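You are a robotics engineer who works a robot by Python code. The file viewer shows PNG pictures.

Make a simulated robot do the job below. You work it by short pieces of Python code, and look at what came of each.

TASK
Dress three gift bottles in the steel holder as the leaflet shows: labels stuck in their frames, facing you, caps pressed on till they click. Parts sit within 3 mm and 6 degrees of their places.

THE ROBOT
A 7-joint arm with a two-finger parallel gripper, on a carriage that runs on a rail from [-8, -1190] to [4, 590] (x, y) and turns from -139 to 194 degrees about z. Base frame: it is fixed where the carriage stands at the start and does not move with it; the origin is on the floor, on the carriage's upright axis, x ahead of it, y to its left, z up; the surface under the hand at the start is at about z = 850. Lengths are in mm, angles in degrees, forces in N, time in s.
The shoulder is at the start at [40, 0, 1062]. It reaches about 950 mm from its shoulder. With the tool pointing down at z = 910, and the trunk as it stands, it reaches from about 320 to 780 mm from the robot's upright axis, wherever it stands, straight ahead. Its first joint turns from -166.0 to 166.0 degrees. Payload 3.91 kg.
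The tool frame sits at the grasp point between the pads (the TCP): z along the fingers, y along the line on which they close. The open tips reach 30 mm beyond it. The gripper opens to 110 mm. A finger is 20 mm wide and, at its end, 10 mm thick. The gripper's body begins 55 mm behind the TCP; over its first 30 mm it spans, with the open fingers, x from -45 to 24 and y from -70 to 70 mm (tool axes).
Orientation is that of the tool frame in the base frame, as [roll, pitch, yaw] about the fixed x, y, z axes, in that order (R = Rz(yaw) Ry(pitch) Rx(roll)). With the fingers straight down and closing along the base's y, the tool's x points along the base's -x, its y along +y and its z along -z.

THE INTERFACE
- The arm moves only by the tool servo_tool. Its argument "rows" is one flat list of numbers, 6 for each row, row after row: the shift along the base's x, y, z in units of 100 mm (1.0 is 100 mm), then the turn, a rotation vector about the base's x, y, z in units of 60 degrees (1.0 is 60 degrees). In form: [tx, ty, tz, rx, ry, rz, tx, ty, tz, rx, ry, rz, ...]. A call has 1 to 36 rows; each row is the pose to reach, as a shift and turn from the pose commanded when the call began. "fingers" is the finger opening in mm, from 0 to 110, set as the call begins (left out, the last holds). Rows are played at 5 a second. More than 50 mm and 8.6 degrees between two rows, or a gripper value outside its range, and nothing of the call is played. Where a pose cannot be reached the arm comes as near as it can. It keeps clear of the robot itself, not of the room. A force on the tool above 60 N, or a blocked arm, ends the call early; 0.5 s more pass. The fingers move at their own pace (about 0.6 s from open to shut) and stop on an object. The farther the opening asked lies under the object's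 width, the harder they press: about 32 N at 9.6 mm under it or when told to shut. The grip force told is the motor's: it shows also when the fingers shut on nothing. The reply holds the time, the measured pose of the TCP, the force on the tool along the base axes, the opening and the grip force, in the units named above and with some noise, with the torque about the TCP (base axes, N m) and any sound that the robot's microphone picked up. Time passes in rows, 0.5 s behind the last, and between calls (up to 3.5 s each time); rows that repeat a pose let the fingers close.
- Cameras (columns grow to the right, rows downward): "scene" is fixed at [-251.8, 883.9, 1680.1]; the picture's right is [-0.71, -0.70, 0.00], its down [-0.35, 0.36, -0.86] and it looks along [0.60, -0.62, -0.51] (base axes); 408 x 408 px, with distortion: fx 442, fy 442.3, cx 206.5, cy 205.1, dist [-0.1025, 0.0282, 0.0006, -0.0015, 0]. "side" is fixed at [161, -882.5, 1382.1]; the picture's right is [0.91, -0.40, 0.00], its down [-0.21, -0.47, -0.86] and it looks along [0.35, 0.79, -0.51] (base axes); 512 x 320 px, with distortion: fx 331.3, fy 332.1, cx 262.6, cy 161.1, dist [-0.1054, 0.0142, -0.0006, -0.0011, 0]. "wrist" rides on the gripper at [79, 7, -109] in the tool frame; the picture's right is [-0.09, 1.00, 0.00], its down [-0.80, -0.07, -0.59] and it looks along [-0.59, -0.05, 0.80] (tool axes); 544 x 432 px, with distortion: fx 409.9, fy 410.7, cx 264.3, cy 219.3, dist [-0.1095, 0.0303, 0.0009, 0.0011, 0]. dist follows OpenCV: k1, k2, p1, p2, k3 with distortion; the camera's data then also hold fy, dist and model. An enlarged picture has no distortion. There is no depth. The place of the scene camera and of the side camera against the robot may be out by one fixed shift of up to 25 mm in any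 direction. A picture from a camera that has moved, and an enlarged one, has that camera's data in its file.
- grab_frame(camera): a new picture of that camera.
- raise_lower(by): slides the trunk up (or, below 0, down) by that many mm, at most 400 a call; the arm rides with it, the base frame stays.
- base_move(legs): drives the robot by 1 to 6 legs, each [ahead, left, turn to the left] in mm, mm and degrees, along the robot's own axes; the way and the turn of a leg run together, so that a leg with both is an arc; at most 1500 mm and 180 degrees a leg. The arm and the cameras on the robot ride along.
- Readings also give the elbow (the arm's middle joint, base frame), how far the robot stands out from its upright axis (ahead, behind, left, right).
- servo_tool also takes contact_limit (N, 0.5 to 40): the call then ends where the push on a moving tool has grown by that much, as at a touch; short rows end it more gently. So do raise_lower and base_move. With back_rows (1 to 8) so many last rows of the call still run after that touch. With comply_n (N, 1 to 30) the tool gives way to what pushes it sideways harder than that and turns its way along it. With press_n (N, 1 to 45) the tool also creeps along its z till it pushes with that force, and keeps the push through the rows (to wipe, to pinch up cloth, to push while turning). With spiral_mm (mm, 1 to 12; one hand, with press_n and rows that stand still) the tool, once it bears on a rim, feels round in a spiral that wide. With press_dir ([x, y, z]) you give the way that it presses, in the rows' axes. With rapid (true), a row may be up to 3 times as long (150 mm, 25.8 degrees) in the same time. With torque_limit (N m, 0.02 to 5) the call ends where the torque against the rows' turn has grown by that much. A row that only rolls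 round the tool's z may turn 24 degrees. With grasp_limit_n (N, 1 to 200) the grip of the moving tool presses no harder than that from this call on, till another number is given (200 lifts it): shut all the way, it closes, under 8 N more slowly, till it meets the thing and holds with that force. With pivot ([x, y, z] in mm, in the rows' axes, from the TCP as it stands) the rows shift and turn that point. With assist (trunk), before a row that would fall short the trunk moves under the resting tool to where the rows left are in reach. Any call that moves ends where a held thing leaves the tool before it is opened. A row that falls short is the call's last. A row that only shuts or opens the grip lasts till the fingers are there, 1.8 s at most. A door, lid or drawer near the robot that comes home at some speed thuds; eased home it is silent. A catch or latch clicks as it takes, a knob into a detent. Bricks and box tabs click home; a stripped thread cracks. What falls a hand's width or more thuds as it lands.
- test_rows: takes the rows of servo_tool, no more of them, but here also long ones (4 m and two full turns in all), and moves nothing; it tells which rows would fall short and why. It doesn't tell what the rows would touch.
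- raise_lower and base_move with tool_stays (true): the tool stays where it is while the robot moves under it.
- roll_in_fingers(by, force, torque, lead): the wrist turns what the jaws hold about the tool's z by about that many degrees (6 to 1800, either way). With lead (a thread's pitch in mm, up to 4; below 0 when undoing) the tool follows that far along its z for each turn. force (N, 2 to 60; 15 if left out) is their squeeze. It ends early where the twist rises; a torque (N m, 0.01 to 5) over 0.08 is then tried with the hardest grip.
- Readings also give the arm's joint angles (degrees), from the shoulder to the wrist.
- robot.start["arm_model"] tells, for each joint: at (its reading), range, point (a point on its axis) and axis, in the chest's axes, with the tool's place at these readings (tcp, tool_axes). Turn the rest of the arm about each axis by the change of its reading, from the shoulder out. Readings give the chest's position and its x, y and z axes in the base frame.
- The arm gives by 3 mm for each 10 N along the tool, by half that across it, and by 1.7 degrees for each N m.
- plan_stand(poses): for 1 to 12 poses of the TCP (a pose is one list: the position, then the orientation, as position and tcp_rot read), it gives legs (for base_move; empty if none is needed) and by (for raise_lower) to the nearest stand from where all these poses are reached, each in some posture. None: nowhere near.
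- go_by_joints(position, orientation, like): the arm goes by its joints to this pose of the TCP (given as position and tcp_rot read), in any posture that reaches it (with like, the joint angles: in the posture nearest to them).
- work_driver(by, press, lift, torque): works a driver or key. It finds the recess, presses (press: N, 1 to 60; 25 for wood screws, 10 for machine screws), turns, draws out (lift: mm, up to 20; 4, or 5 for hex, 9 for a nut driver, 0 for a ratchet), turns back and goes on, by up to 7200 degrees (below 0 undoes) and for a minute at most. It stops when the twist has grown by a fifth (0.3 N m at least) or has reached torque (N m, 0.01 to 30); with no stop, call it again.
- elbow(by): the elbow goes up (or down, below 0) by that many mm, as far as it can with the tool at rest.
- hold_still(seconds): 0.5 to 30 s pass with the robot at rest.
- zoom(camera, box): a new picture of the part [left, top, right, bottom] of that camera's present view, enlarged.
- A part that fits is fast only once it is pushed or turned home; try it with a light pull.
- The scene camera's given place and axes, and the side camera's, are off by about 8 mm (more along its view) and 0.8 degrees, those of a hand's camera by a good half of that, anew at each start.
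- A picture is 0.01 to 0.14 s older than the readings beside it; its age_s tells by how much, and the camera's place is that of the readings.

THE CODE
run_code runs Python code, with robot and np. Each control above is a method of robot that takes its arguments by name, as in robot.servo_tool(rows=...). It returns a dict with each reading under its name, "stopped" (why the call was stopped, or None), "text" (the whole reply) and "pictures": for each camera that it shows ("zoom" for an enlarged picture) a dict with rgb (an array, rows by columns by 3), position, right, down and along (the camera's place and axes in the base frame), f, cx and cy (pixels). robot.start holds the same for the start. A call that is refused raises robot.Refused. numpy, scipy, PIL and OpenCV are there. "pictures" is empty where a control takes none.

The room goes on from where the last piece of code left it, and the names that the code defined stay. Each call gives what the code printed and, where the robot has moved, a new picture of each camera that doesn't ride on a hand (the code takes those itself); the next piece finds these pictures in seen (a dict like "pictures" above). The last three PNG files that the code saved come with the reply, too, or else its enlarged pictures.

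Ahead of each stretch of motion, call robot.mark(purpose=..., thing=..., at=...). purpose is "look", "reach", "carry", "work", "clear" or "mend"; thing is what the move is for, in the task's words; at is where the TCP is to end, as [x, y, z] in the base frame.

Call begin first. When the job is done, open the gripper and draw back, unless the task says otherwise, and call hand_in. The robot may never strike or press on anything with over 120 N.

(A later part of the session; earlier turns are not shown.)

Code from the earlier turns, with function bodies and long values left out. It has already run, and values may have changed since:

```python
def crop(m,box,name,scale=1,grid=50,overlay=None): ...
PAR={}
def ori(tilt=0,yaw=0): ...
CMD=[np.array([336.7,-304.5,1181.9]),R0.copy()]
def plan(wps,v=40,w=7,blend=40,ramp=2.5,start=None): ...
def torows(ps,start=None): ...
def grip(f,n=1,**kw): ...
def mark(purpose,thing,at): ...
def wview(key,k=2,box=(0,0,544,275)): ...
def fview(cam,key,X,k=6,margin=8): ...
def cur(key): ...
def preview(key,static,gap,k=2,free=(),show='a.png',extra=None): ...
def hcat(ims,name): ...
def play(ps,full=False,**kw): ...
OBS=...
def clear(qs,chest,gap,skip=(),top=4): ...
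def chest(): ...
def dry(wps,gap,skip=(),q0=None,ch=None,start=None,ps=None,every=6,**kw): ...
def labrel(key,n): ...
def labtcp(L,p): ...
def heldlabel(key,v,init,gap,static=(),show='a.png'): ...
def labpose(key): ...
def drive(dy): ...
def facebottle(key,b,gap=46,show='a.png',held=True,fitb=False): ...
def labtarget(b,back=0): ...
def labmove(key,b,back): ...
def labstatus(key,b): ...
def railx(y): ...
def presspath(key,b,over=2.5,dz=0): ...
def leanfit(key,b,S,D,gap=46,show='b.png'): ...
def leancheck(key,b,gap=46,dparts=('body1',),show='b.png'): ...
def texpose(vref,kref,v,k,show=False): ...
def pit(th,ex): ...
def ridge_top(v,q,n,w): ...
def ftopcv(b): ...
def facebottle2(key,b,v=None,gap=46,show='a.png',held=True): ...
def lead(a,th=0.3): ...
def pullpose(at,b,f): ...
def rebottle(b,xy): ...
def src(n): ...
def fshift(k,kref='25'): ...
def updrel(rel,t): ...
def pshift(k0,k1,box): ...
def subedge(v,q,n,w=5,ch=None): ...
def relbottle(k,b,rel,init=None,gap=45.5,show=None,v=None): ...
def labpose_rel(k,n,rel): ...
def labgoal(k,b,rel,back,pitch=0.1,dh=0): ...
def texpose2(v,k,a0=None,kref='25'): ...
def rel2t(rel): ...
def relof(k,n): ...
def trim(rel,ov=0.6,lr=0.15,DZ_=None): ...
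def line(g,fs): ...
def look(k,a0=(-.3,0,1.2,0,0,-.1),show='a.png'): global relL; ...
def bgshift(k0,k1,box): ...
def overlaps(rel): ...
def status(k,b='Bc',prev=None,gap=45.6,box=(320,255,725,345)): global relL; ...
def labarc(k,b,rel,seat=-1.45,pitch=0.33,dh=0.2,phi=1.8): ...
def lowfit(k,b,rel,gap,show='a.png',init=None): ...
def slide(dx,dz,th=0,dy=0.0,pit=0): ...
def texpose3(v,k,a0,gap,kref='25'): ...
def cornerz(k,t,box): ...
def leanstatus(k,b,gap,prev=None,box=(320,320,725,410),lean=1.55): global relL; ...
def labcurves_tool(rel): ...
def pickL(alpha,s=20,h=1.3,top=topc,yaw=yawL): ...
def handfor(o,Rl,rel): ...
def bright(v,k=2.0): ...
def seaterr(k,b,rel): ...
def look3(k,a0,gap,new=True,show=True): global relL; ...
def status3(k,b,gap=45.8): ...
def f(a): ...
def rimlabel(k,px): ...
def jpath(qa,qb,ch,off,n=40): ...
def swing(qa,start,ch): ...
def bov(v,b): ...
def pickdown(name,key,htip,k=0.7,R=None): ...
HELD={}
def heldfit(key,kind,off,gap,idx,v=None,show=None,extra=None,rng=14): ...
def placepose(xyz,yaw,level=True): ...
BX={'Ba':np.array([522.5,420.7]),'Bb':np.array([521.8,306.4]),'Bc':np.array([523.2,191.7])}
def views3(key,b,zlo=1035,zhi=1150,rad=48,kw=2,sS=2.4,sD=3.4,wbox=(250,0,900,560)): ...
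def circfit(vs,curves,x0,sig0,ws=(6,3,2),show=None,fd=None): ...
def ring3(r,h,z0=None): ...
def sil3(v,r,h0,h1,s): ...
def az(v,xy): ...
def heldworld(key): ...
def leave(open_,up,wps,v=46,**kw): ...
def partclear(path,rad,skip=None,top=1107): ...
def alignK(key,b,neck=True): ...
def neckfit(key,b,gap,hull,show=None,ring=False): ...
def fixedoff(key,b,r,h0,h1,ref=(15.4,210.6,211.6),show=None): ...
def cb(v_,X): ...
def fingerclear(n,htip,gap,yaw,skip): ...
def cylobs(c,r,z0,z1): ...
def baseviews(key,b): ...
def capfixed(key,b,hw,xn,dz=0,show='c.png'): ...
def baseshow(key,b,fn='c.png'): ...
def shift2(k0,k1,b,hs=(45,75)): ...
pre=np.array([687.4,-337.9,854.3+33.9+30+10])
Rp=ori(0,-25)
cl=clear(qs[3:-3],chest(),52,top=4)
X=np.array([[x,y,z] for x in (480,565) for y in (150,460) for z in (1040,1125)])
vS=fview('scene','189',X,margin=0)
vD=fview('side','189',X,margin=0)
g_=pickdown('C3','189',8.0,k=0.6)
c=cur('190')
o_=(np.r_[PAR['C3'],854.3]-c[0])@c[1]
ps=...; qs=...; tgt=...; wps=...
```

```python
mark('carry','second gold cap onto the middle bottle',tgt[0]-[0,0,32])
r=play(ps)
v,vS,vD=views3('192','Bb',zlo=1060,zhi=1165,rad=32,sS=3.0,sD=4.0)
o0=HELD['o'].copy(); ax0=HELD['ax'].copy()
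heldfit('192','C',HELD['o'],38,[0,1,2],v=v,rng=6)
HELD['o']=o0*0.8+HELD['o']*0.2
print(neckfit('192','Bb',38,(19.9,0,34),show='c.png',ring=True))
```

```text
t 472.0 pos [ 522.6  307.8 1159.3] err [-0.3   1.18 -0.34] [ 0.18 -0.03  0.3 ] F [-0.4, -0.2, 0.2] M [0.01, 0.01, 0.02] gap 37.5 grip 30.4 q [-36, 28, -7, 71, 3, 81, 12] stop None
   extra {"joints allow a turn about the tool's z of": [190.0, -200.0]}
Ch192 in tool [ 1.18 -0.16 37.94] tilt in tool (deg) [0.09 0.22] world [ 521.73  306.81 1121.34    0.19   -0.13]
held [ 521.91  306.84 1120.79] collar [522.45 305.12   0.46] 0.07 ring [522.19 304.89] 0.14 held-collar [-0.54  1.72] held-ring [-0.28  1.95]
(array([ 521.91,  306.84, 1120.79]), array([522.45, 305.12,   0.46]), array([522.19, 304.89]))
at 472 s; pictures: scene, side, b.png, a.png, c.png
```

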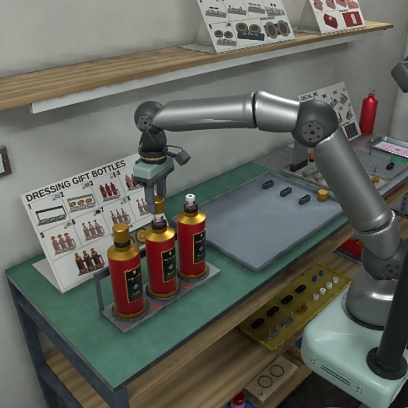

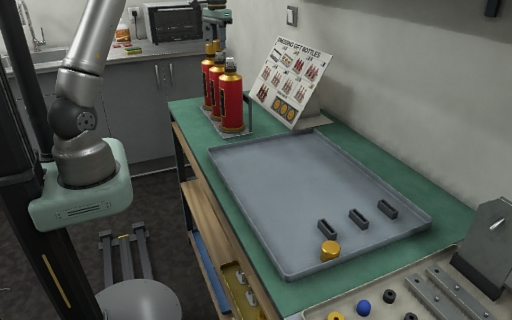

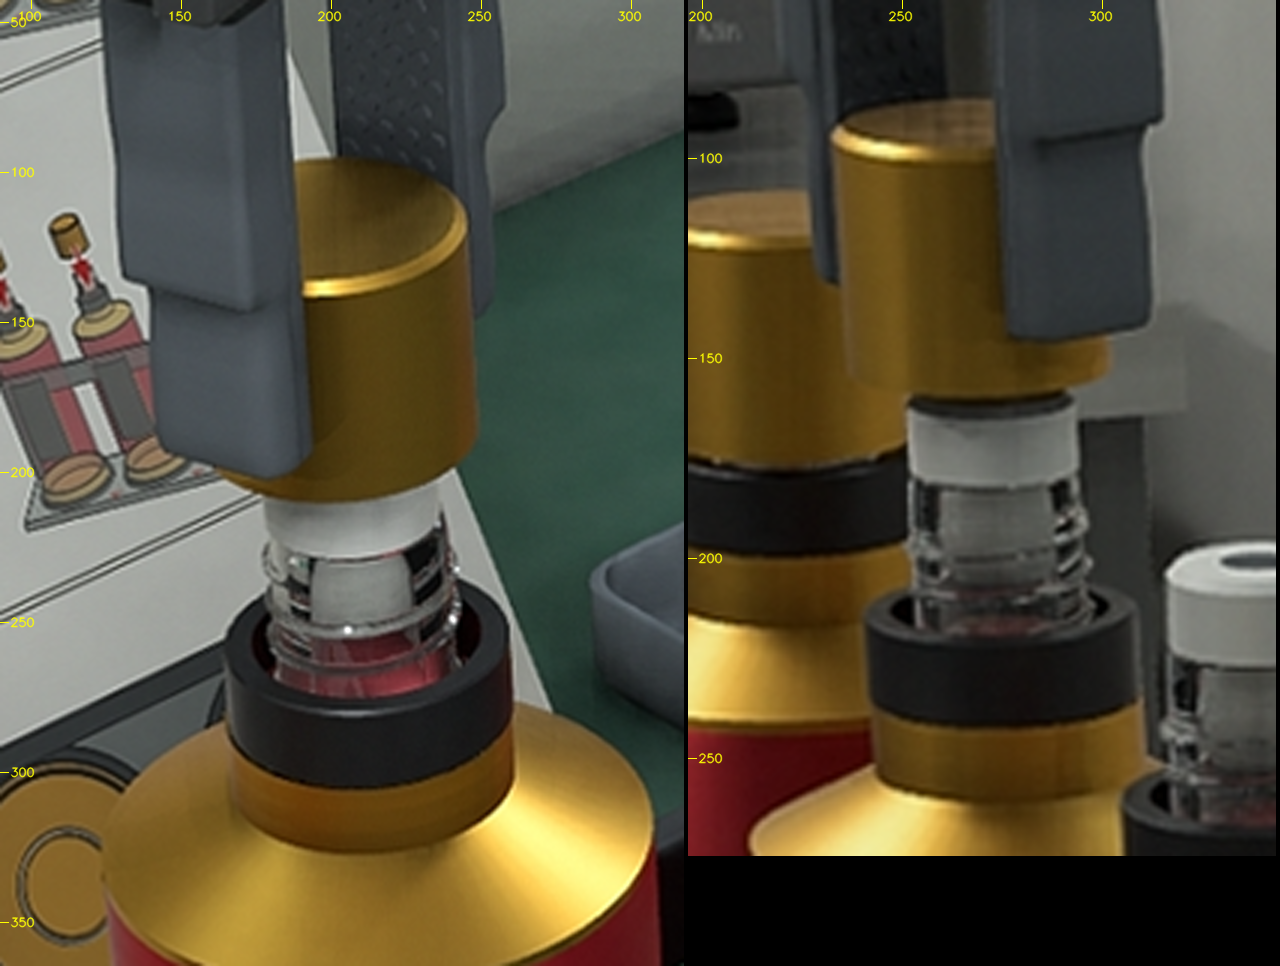

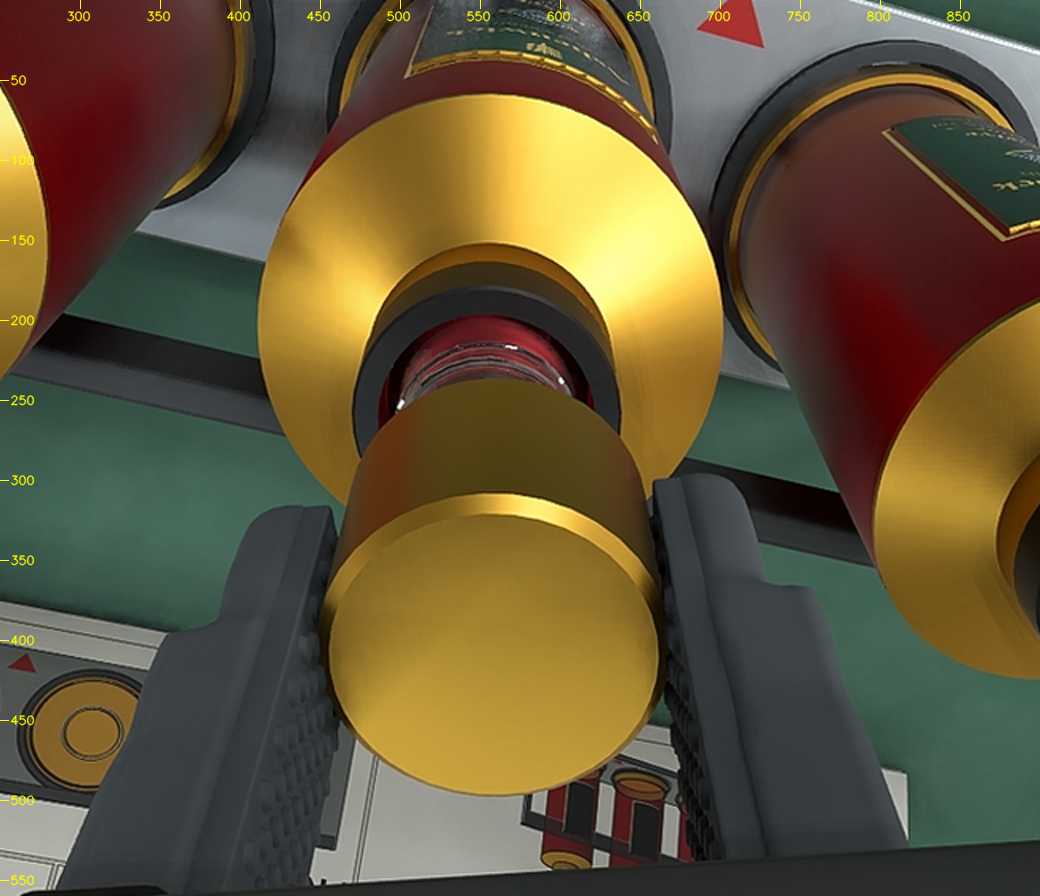

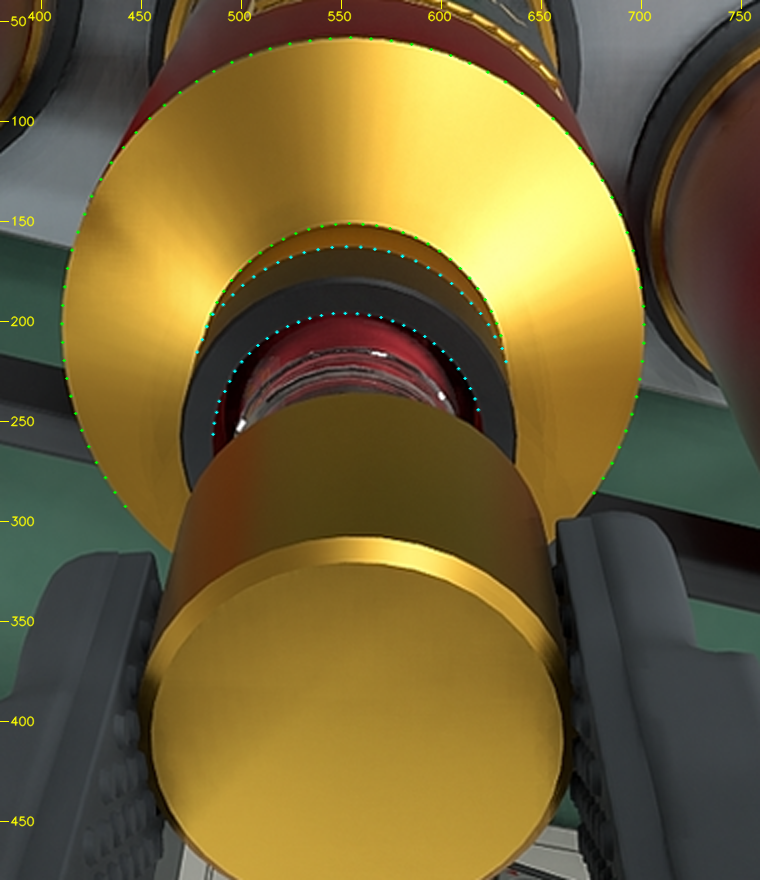

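```python
p0=CMD[0].copy(); R_=CMD[1].copy(); d=np.array([0.25,-0.9])
r=play([(p0+np.r_[d,-z],R_) for z in (1.2,4.5,8.8,11.5)],contact_limit=3.0)
v,vS,vD=views3('193','Bb',zlo=1060,zhi=1150,rad=32,sS=3.0,sD=4.0)
hw,xk,xn=neckfit('193','Bb',38,(19.9,0,34),ring=True)
capfixed('193','Bb',hw,xn,xk[2])
```

```text
t 473.2 pos [ 521.1  306.6 1147.8] err [-2.05  0.88 -0.34] [ 0.18 -0.03  0.3 ] F [0.4, -0.7, 0.0] M [-0.01, 0.01, -0.02] gap 37.5 grip 30.3 q [-36, 27, -7, 73, 3, 79, 12] stop None
   extra {"joints allow a turn about the tool's z of": [190.0, -200.0]}
held [ 521.45  305.71 1109.54] collar [522.51 306.46   0.15] 0.07 ring [522.28 306.24] 0.11 held-collar [-1.05 -0.75] held-ring [-0.82 -0.53]
at 473 s; pictures: scene, side, b.png, a.png, c.png
```

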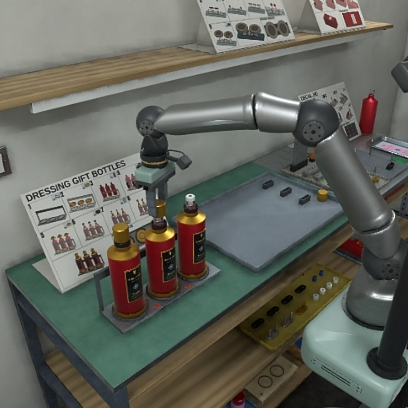

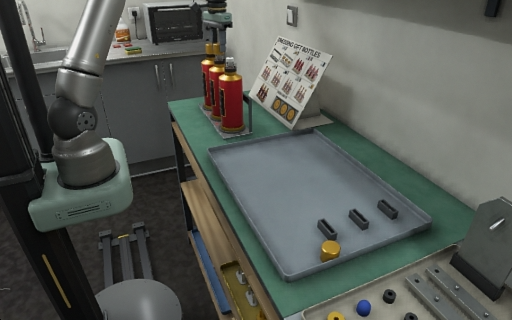

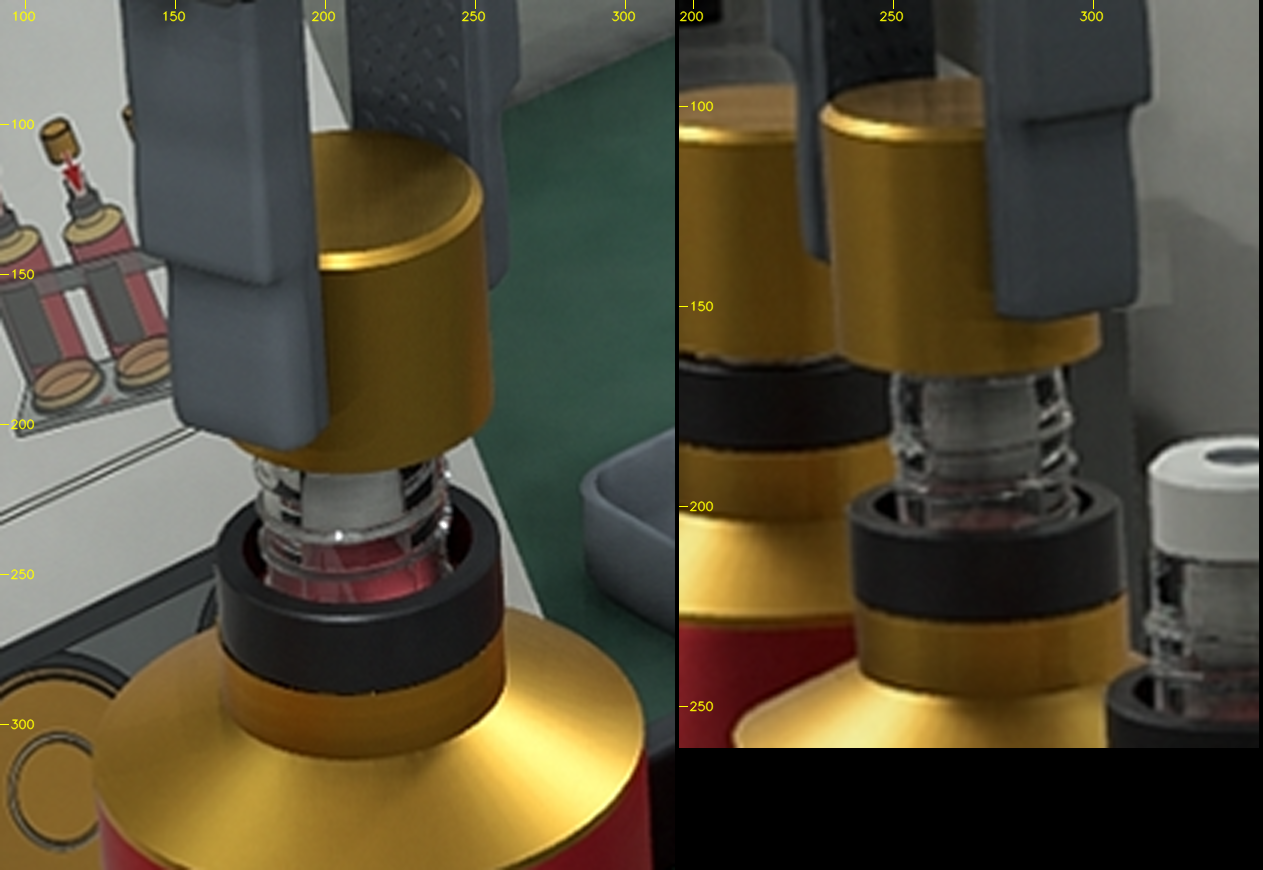

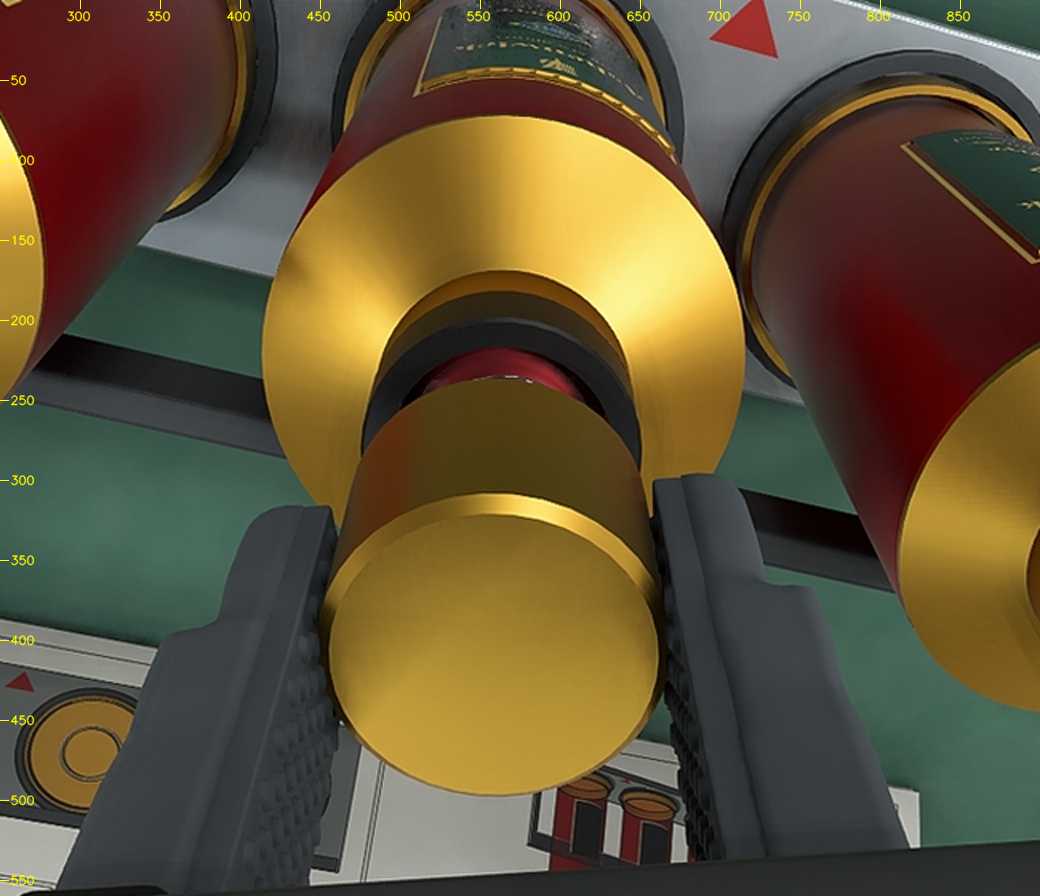

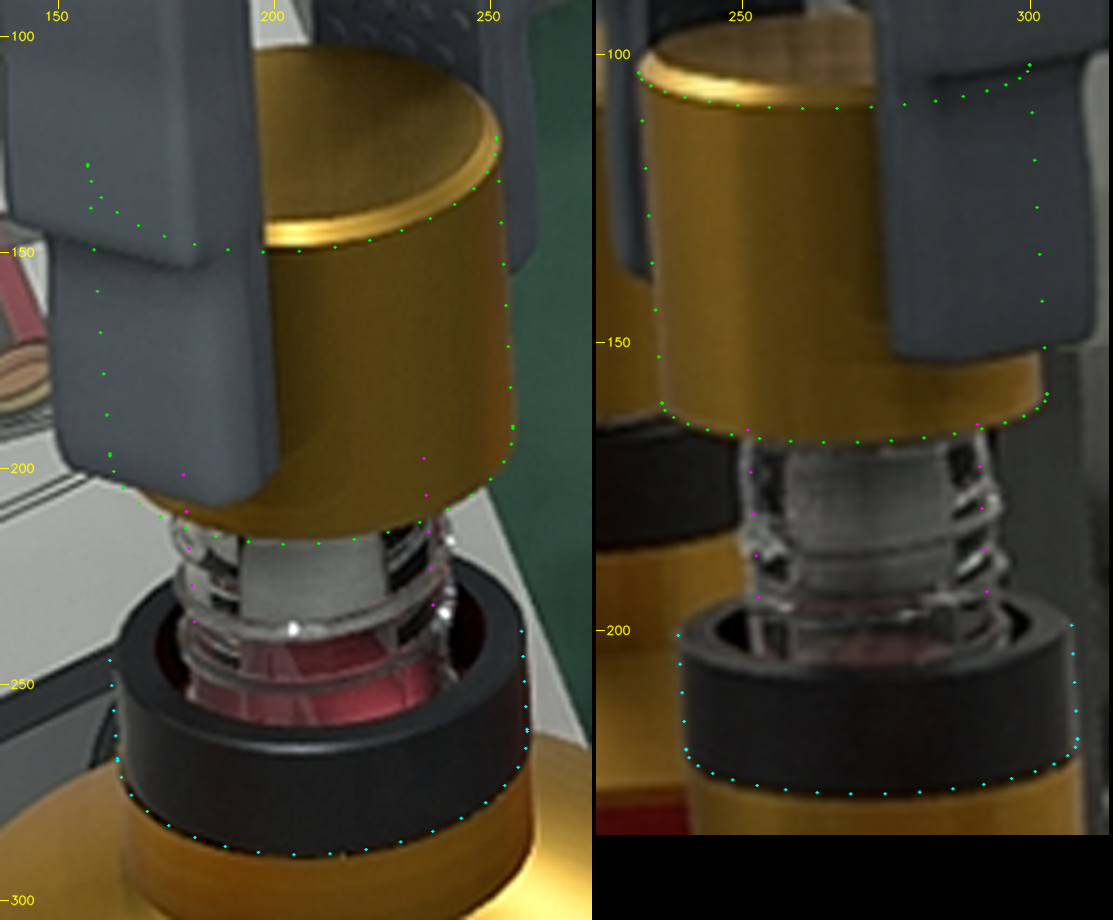

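```python
p0=CMD[0].copy(); R_=CMD[1].copy(); d=np.array([0.45,0.2])
r=play([(p0+np.r_[d,-z],R_) for z in (1.0,2.8,5.5,9.5,13.8,17.5,19.8,21.3)],contact_limit=3.0)
v,vS,vD=views3('194','Bb',zlo=1060,zhi=1150,rad=32,sS=3.0,sD=4.0)
hw,xk,xn=neckfit('194','Bb',38,(19.9,0,34),ring=True); print('cap bottom rel',hw[2]-xk[2])
```

```text
t 475.1 pos [ 520.8  305.7 1127.9] err [-2.8  -0.22  1.06] [ 0.18 -0.03  0.3 ] F [0.0, 0.9, 0.9] M [0.01, -0.02, -0.03] gap 37.5 grip 30.2 q [-36, 28, -6, 76, 4, 76, 12] stop None
   extra {"joints allow a turn about the tool's z of": [190.0, -200.0]}
held [ 521.62  305.47 1088.7 ] collar [521.7  306.06  -0.16] 0.07 ring [521.5  305.89] 0.13 held-collar [-0.09 -0.59] held-ring [ 0.11 -0.42]
cap bottom rel 1088.857285204248
at 475 s; pictures: scene, side, b.png, a.png
```

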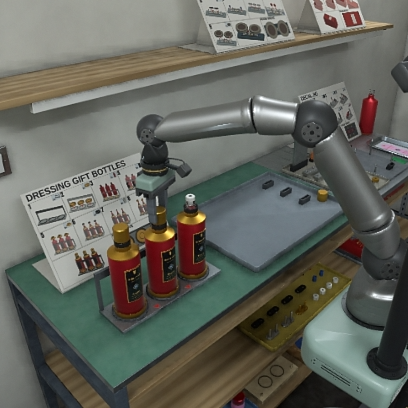

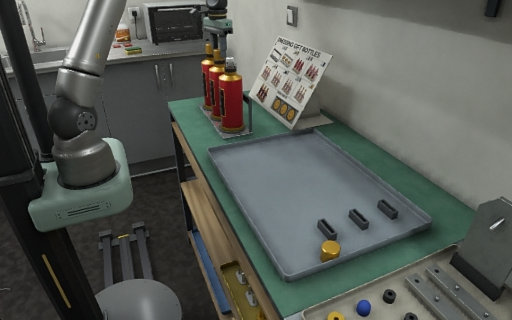

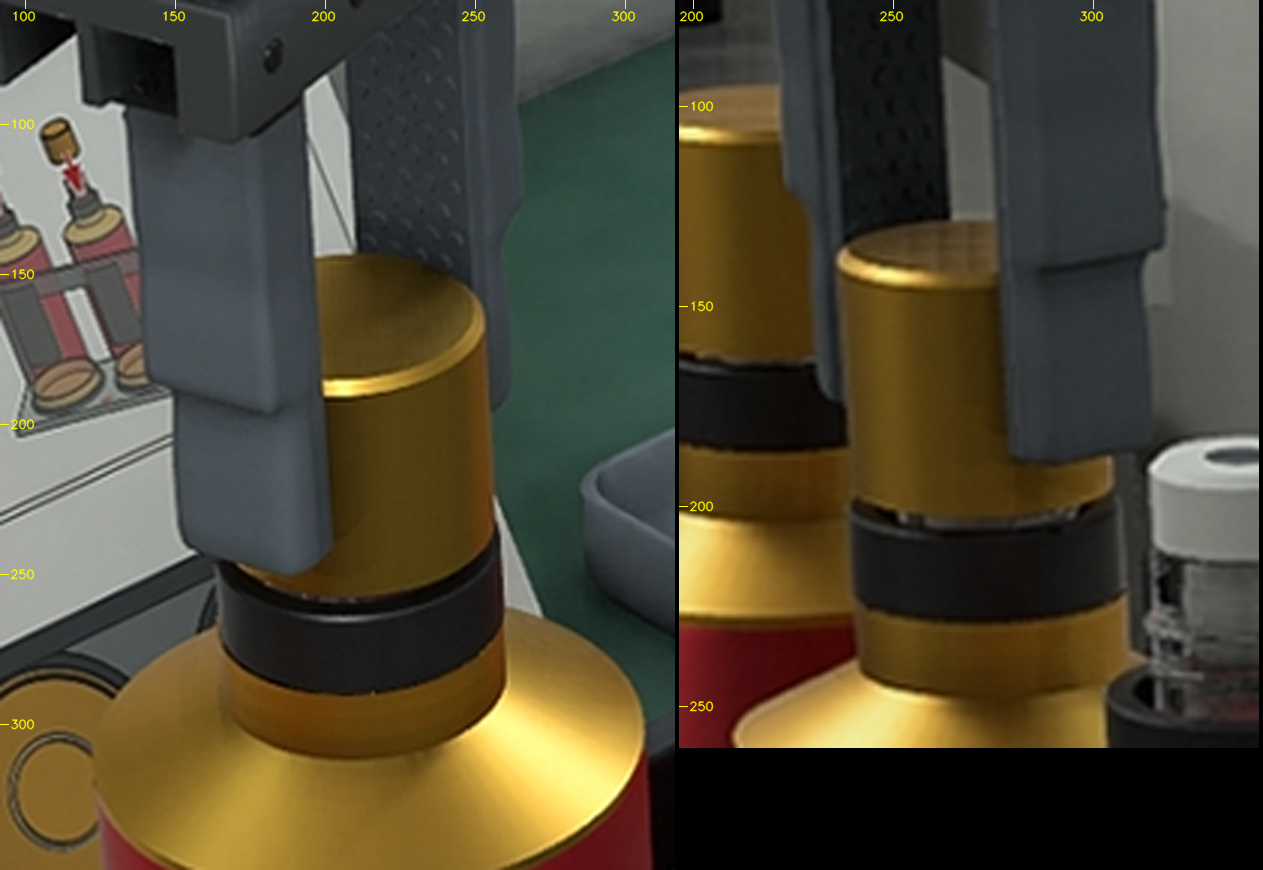

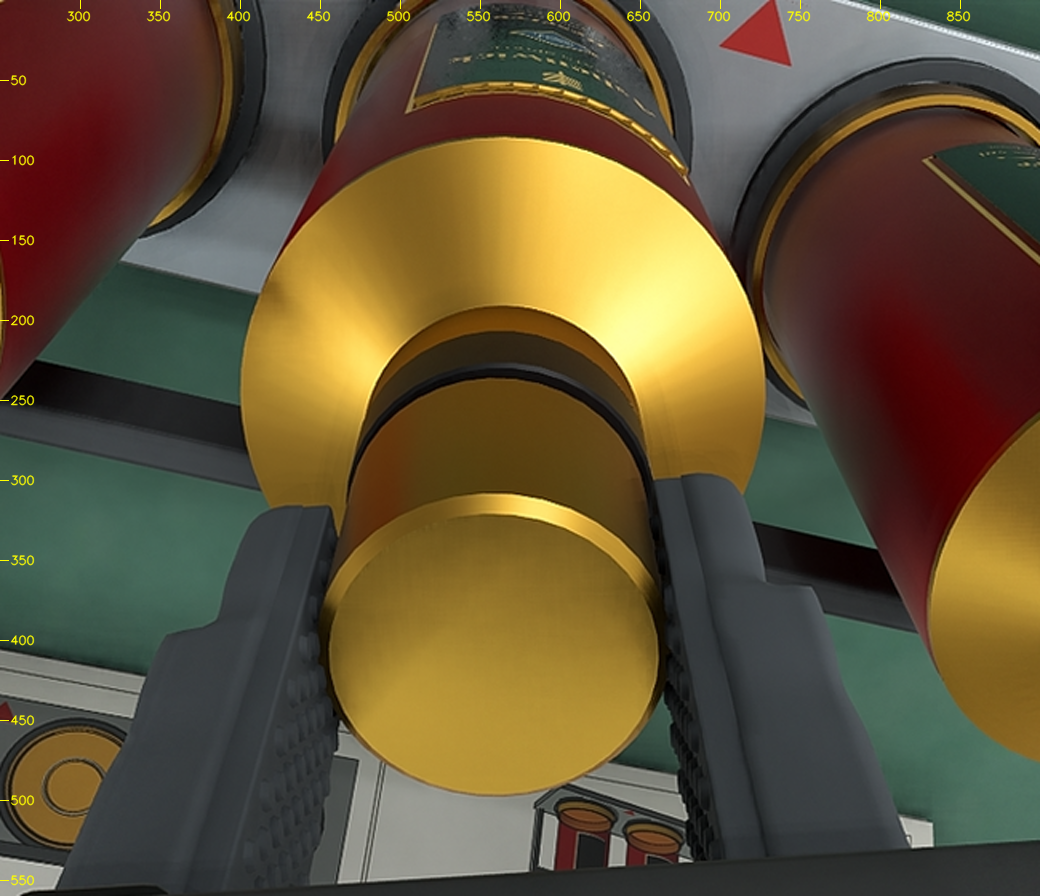

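```python
baseshow('194','Bb')
p0=CMD[0].copy(); R_=CMD[1].copy()
mark('work','press the second gold cap home',p0-[0,0,1.5])
r=play([(p0+[0,0.15,-z],R_) for z in (1.5,3.0,4.5,6.0,7.2)],contact_limit=30.0)
v,vS,vD=views3('195','Bb',zlo=1060,zhi=1150,rad=32,sS=3.0,sD=4.0)
hw,xk,xn=neckfit('195','Bb',38,(19.9,0,34),ring=True); print('cap bottom rel',hw[2]-xk[2])
```

```text
t 476.4 pos [ 523.6  305.7 1127. ] err [ 0.   -0.37  7.36] [ 0.15 -0.25  0.1 ] F [0.6, 0.9, 16.1] M [-0.19, 0.13, -0.03] gap 37.5 grip 30.7 q [-36, 28, -6, 76, 3, 76, 12] stop None
   extra {"joints allow a turn about the tool's z of": [190.0, -200.0], 'heard': 'snap'}
held [ 522.73  305.51 1084.6 ] collar [522.57 305.67  -3.18] 0.09 ring [522.35 305.5 ] 0.13 held-collar [ 0.17 -0.16] held-ring [0.38 0.01]
cap bottom rel 1087.7734719520993
at 476 s; pictures: scene, side, c.png, b.png, a.png
```

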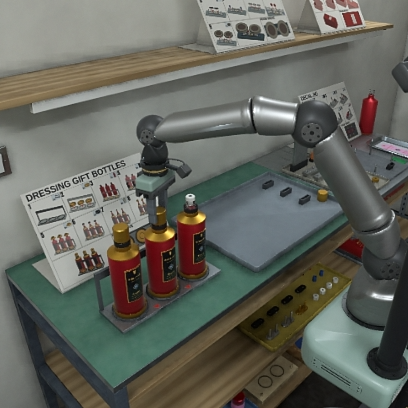

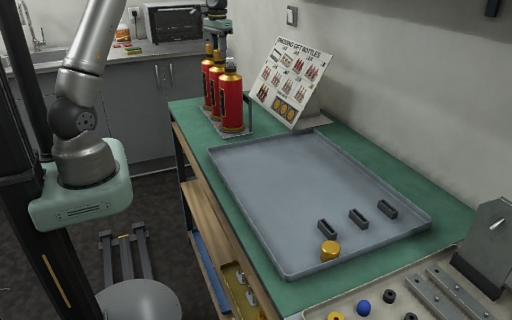

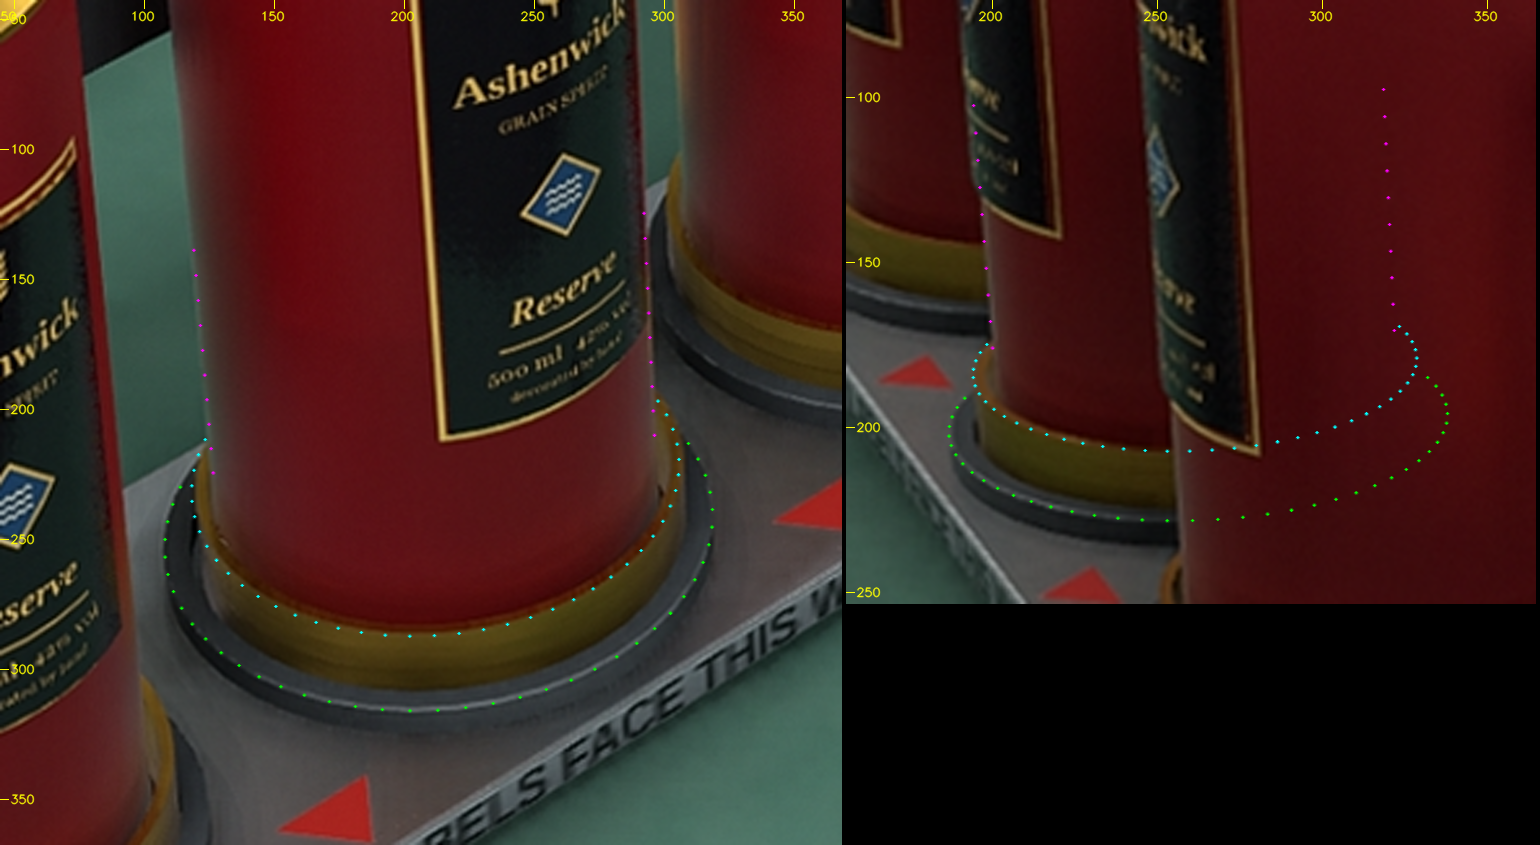

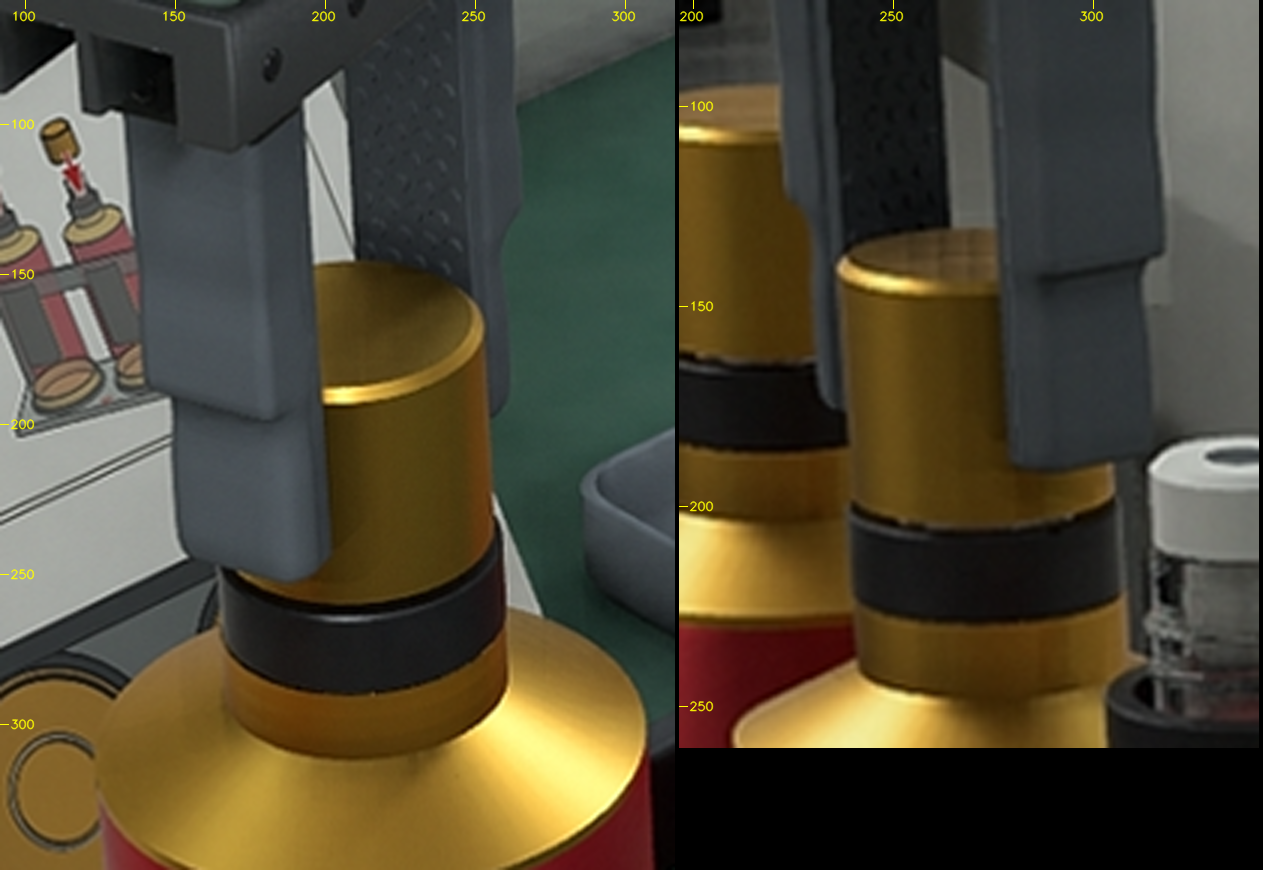

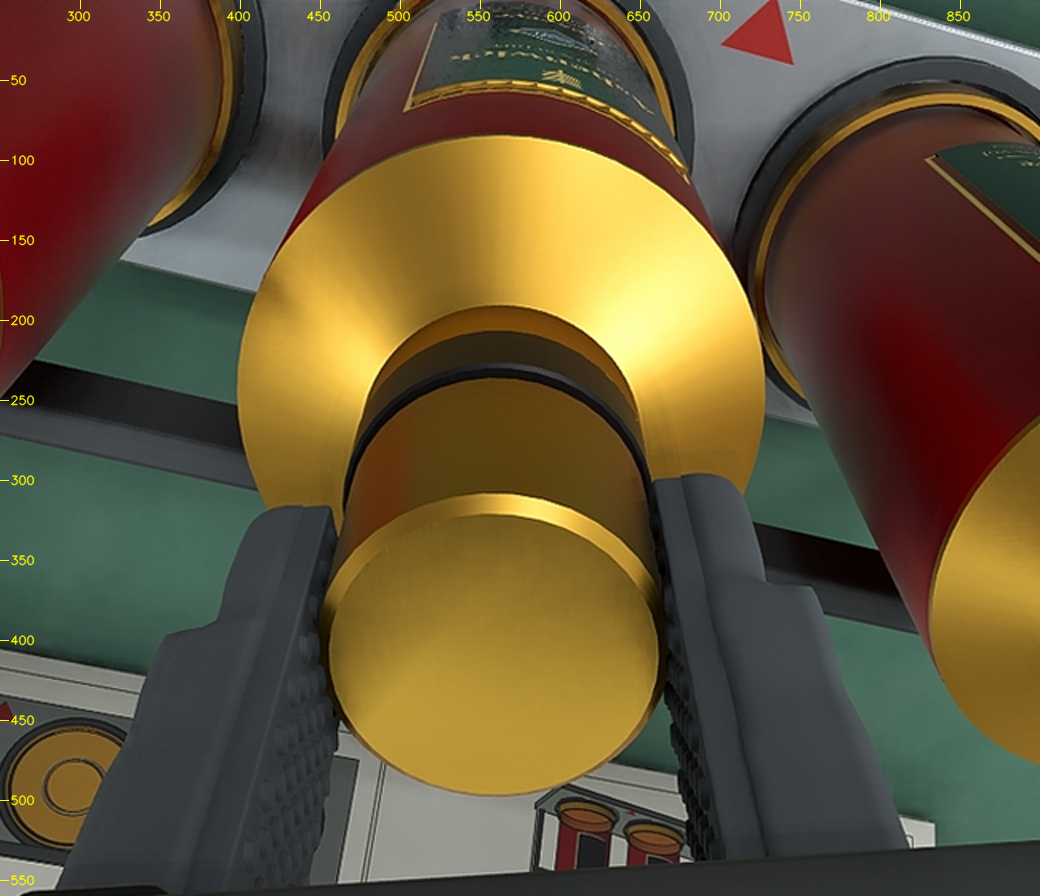

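```python
p0=CMD[0].copy(); R_=CMD[1].copy()
mark('work','light pull on the second gold cap',p0+[0,0,8.9])
r=play([(p0+[0,0,z],R_) for z in (3,6,8,8.9,8.9,8.9)])
v,vS,vD=views3('196','Bb',zlo=1060,zhi=1150,rad=32,sS=3.0,sD=4.0)
hw,xk,xn=neckfit('196','Bb',38,(19.9,0,34),ring=True); print('cap bottom rel',hw[2]-xk[2])
baseshow('196','Bb'); print(shift2('194','196','Bb'))
```

```text
t 477.7 pos [ 524.1  305.8 1126.5] err [ 0.5  -0.27 -2.04] [0.05 0.04 0.3 ] F [-1.2, 0.5, -3.3] M [-0.05, -0.01, -0.01] gap 37.5 grip 30.5 q [-36, 28, -6, 76, 3, 76, 12] stop None
   extra {'mean force': [-0.05, 0.34, -2.33], "joints allow a turn about the tool's z of": [190.0, -200.0]}
held [ 522.92  305.57 1088.8 ] collar [522.67 305.75   1.02] 0.08 ring [522.51 305.56] 0.15 held-collar [ 0.25 -0.18] held-ring [0.42 0.01]
cap bottom rel 1087.7731136212399
[ 0.13 -0.04  0.1 ]
at 478 s; pictures: scene, side, b.png, a.png, c.png
```

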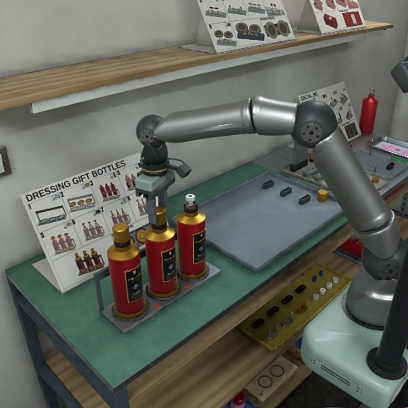

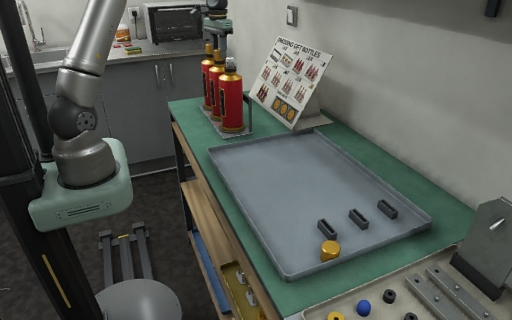

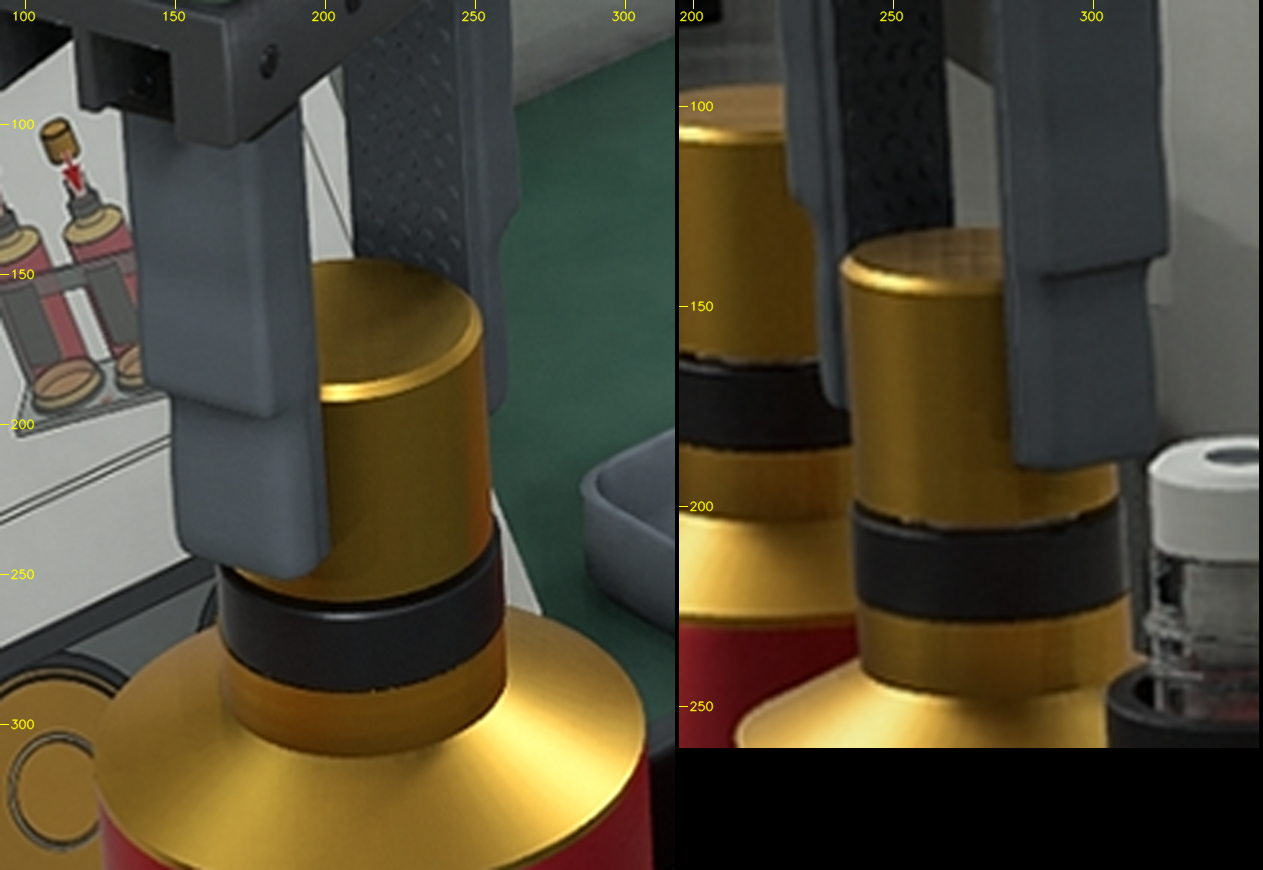

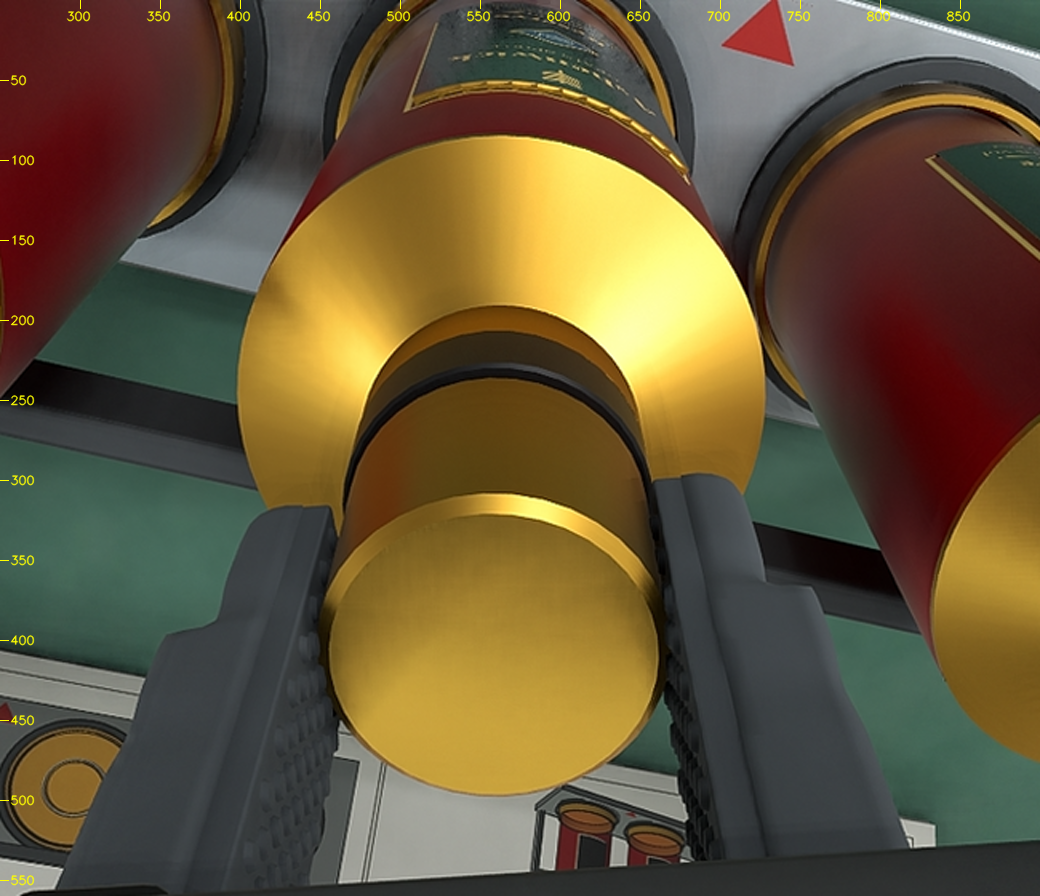

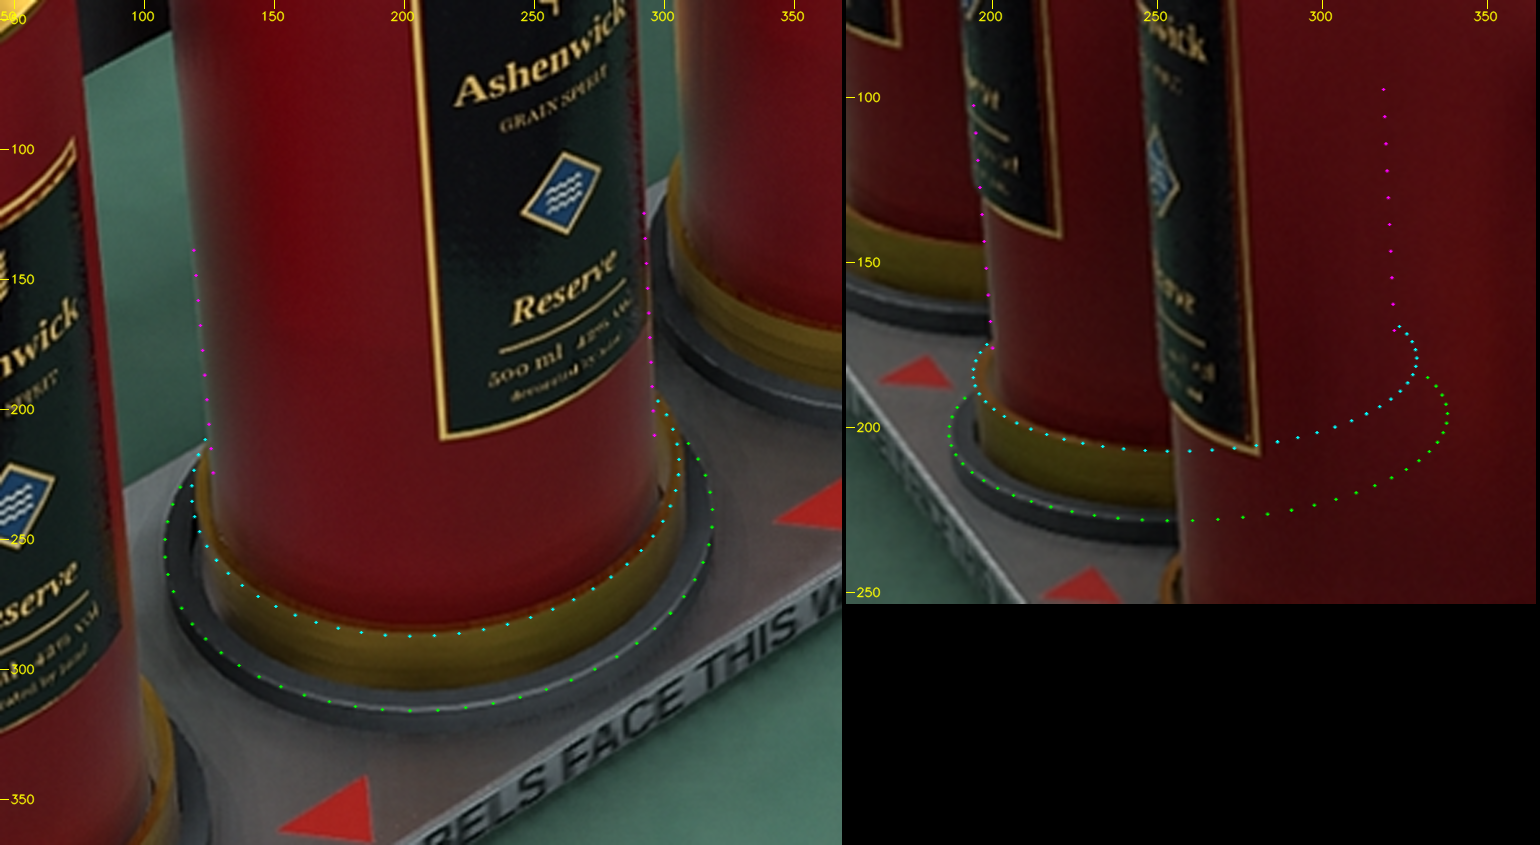

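```python
pre=np.array([496.7,-480.9,854.3+33.9+30+10]); Rp=ori(0,-88)
wps=[(np.array([515,120,1195.]),ori(0,-2),60),(np.array([505,-150,1150.]),ori(0,-42),120),(np.array([498,-445,1050.]),ori(0,-82),80),(pre+[0,0,45],Rp,25),(pre,Rp)]
ps=leave(52,62,wps,v=46,w=8)
qs=dry(None,52,ps=ps,skip=('Bb','TBb'),every=3)
print(clear(qs[3:],chest(),52,top=7))
qs2=dry([(pre-[0,0,36],Rp)],52,q0=qs[-1],start=(pre,Rp),skip=('C2','bench'))
```

```text
rows 25 maxerr 0.0 max dq [5. 5. 3. 6. 3. 4. 4.] margin 29.6
    [-36  28  -6  76   3  77  12] [ 214  124 1380]
    [-35  26  -7  68   3  85  12] [ 209  116 1386]
    [-28  16 -13  83   4  81  13] [ 169   61 1417]
    [-19  12 -20  92   4  77  15] [ 152   27 1427]
    [ -9  14 -28  93   7  74  16] [ 170    5 1422]
    [  3  23 -34  88  13  72  16] [ 221  -28 1398]
    [ 17  37 -36  76  22  74  18] [ 277  -94 1347]
    [ 28  52 -36  63  29  73  25] [ 311 -169 1272]
    [ 30  57 -34  64  31  67  25] [ 323 -183 1242]
    [ 30  57 -34  64  31  67  25] [ 323 -183 1242]
  clear [('C2', (13, 24, 'hand')), ('stand1', (36, 24, 'hand')), ('TBc', (39, 4, 'hand')), ('bench', (44, 24, 'hand'))]
[('C2', (13, 21, 'hand')), ('stand1', (36, 21, 'hand')), ('TBb', (37, 0, 'hand')), ('TBc', (39, 1, 'hand')), ('bench', (44, 21, 'hand')), ('Bb', (55, 0, 'hand')), ('Bc', (57, 2, 'hand'))]
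rows 4 maxerr 0.0 max dq [0. 1. 0. 0. 0. 1. 0.] margin 48.1
    [ 30  57 -34  64  31  67  25] [ 324 -183 1240]
    [ 30  60 -33  65  32  64  24] [ 329 -187 1227]
  clear [('stand1', (26, 2, 'hand')), ('trayF', (66, 3, 'hand')), ('next', (77, 3, 'hand')), ('stand2', (85, 3, 'hand'))]
at 478 s; pictures: none, as the robot has not moved
```

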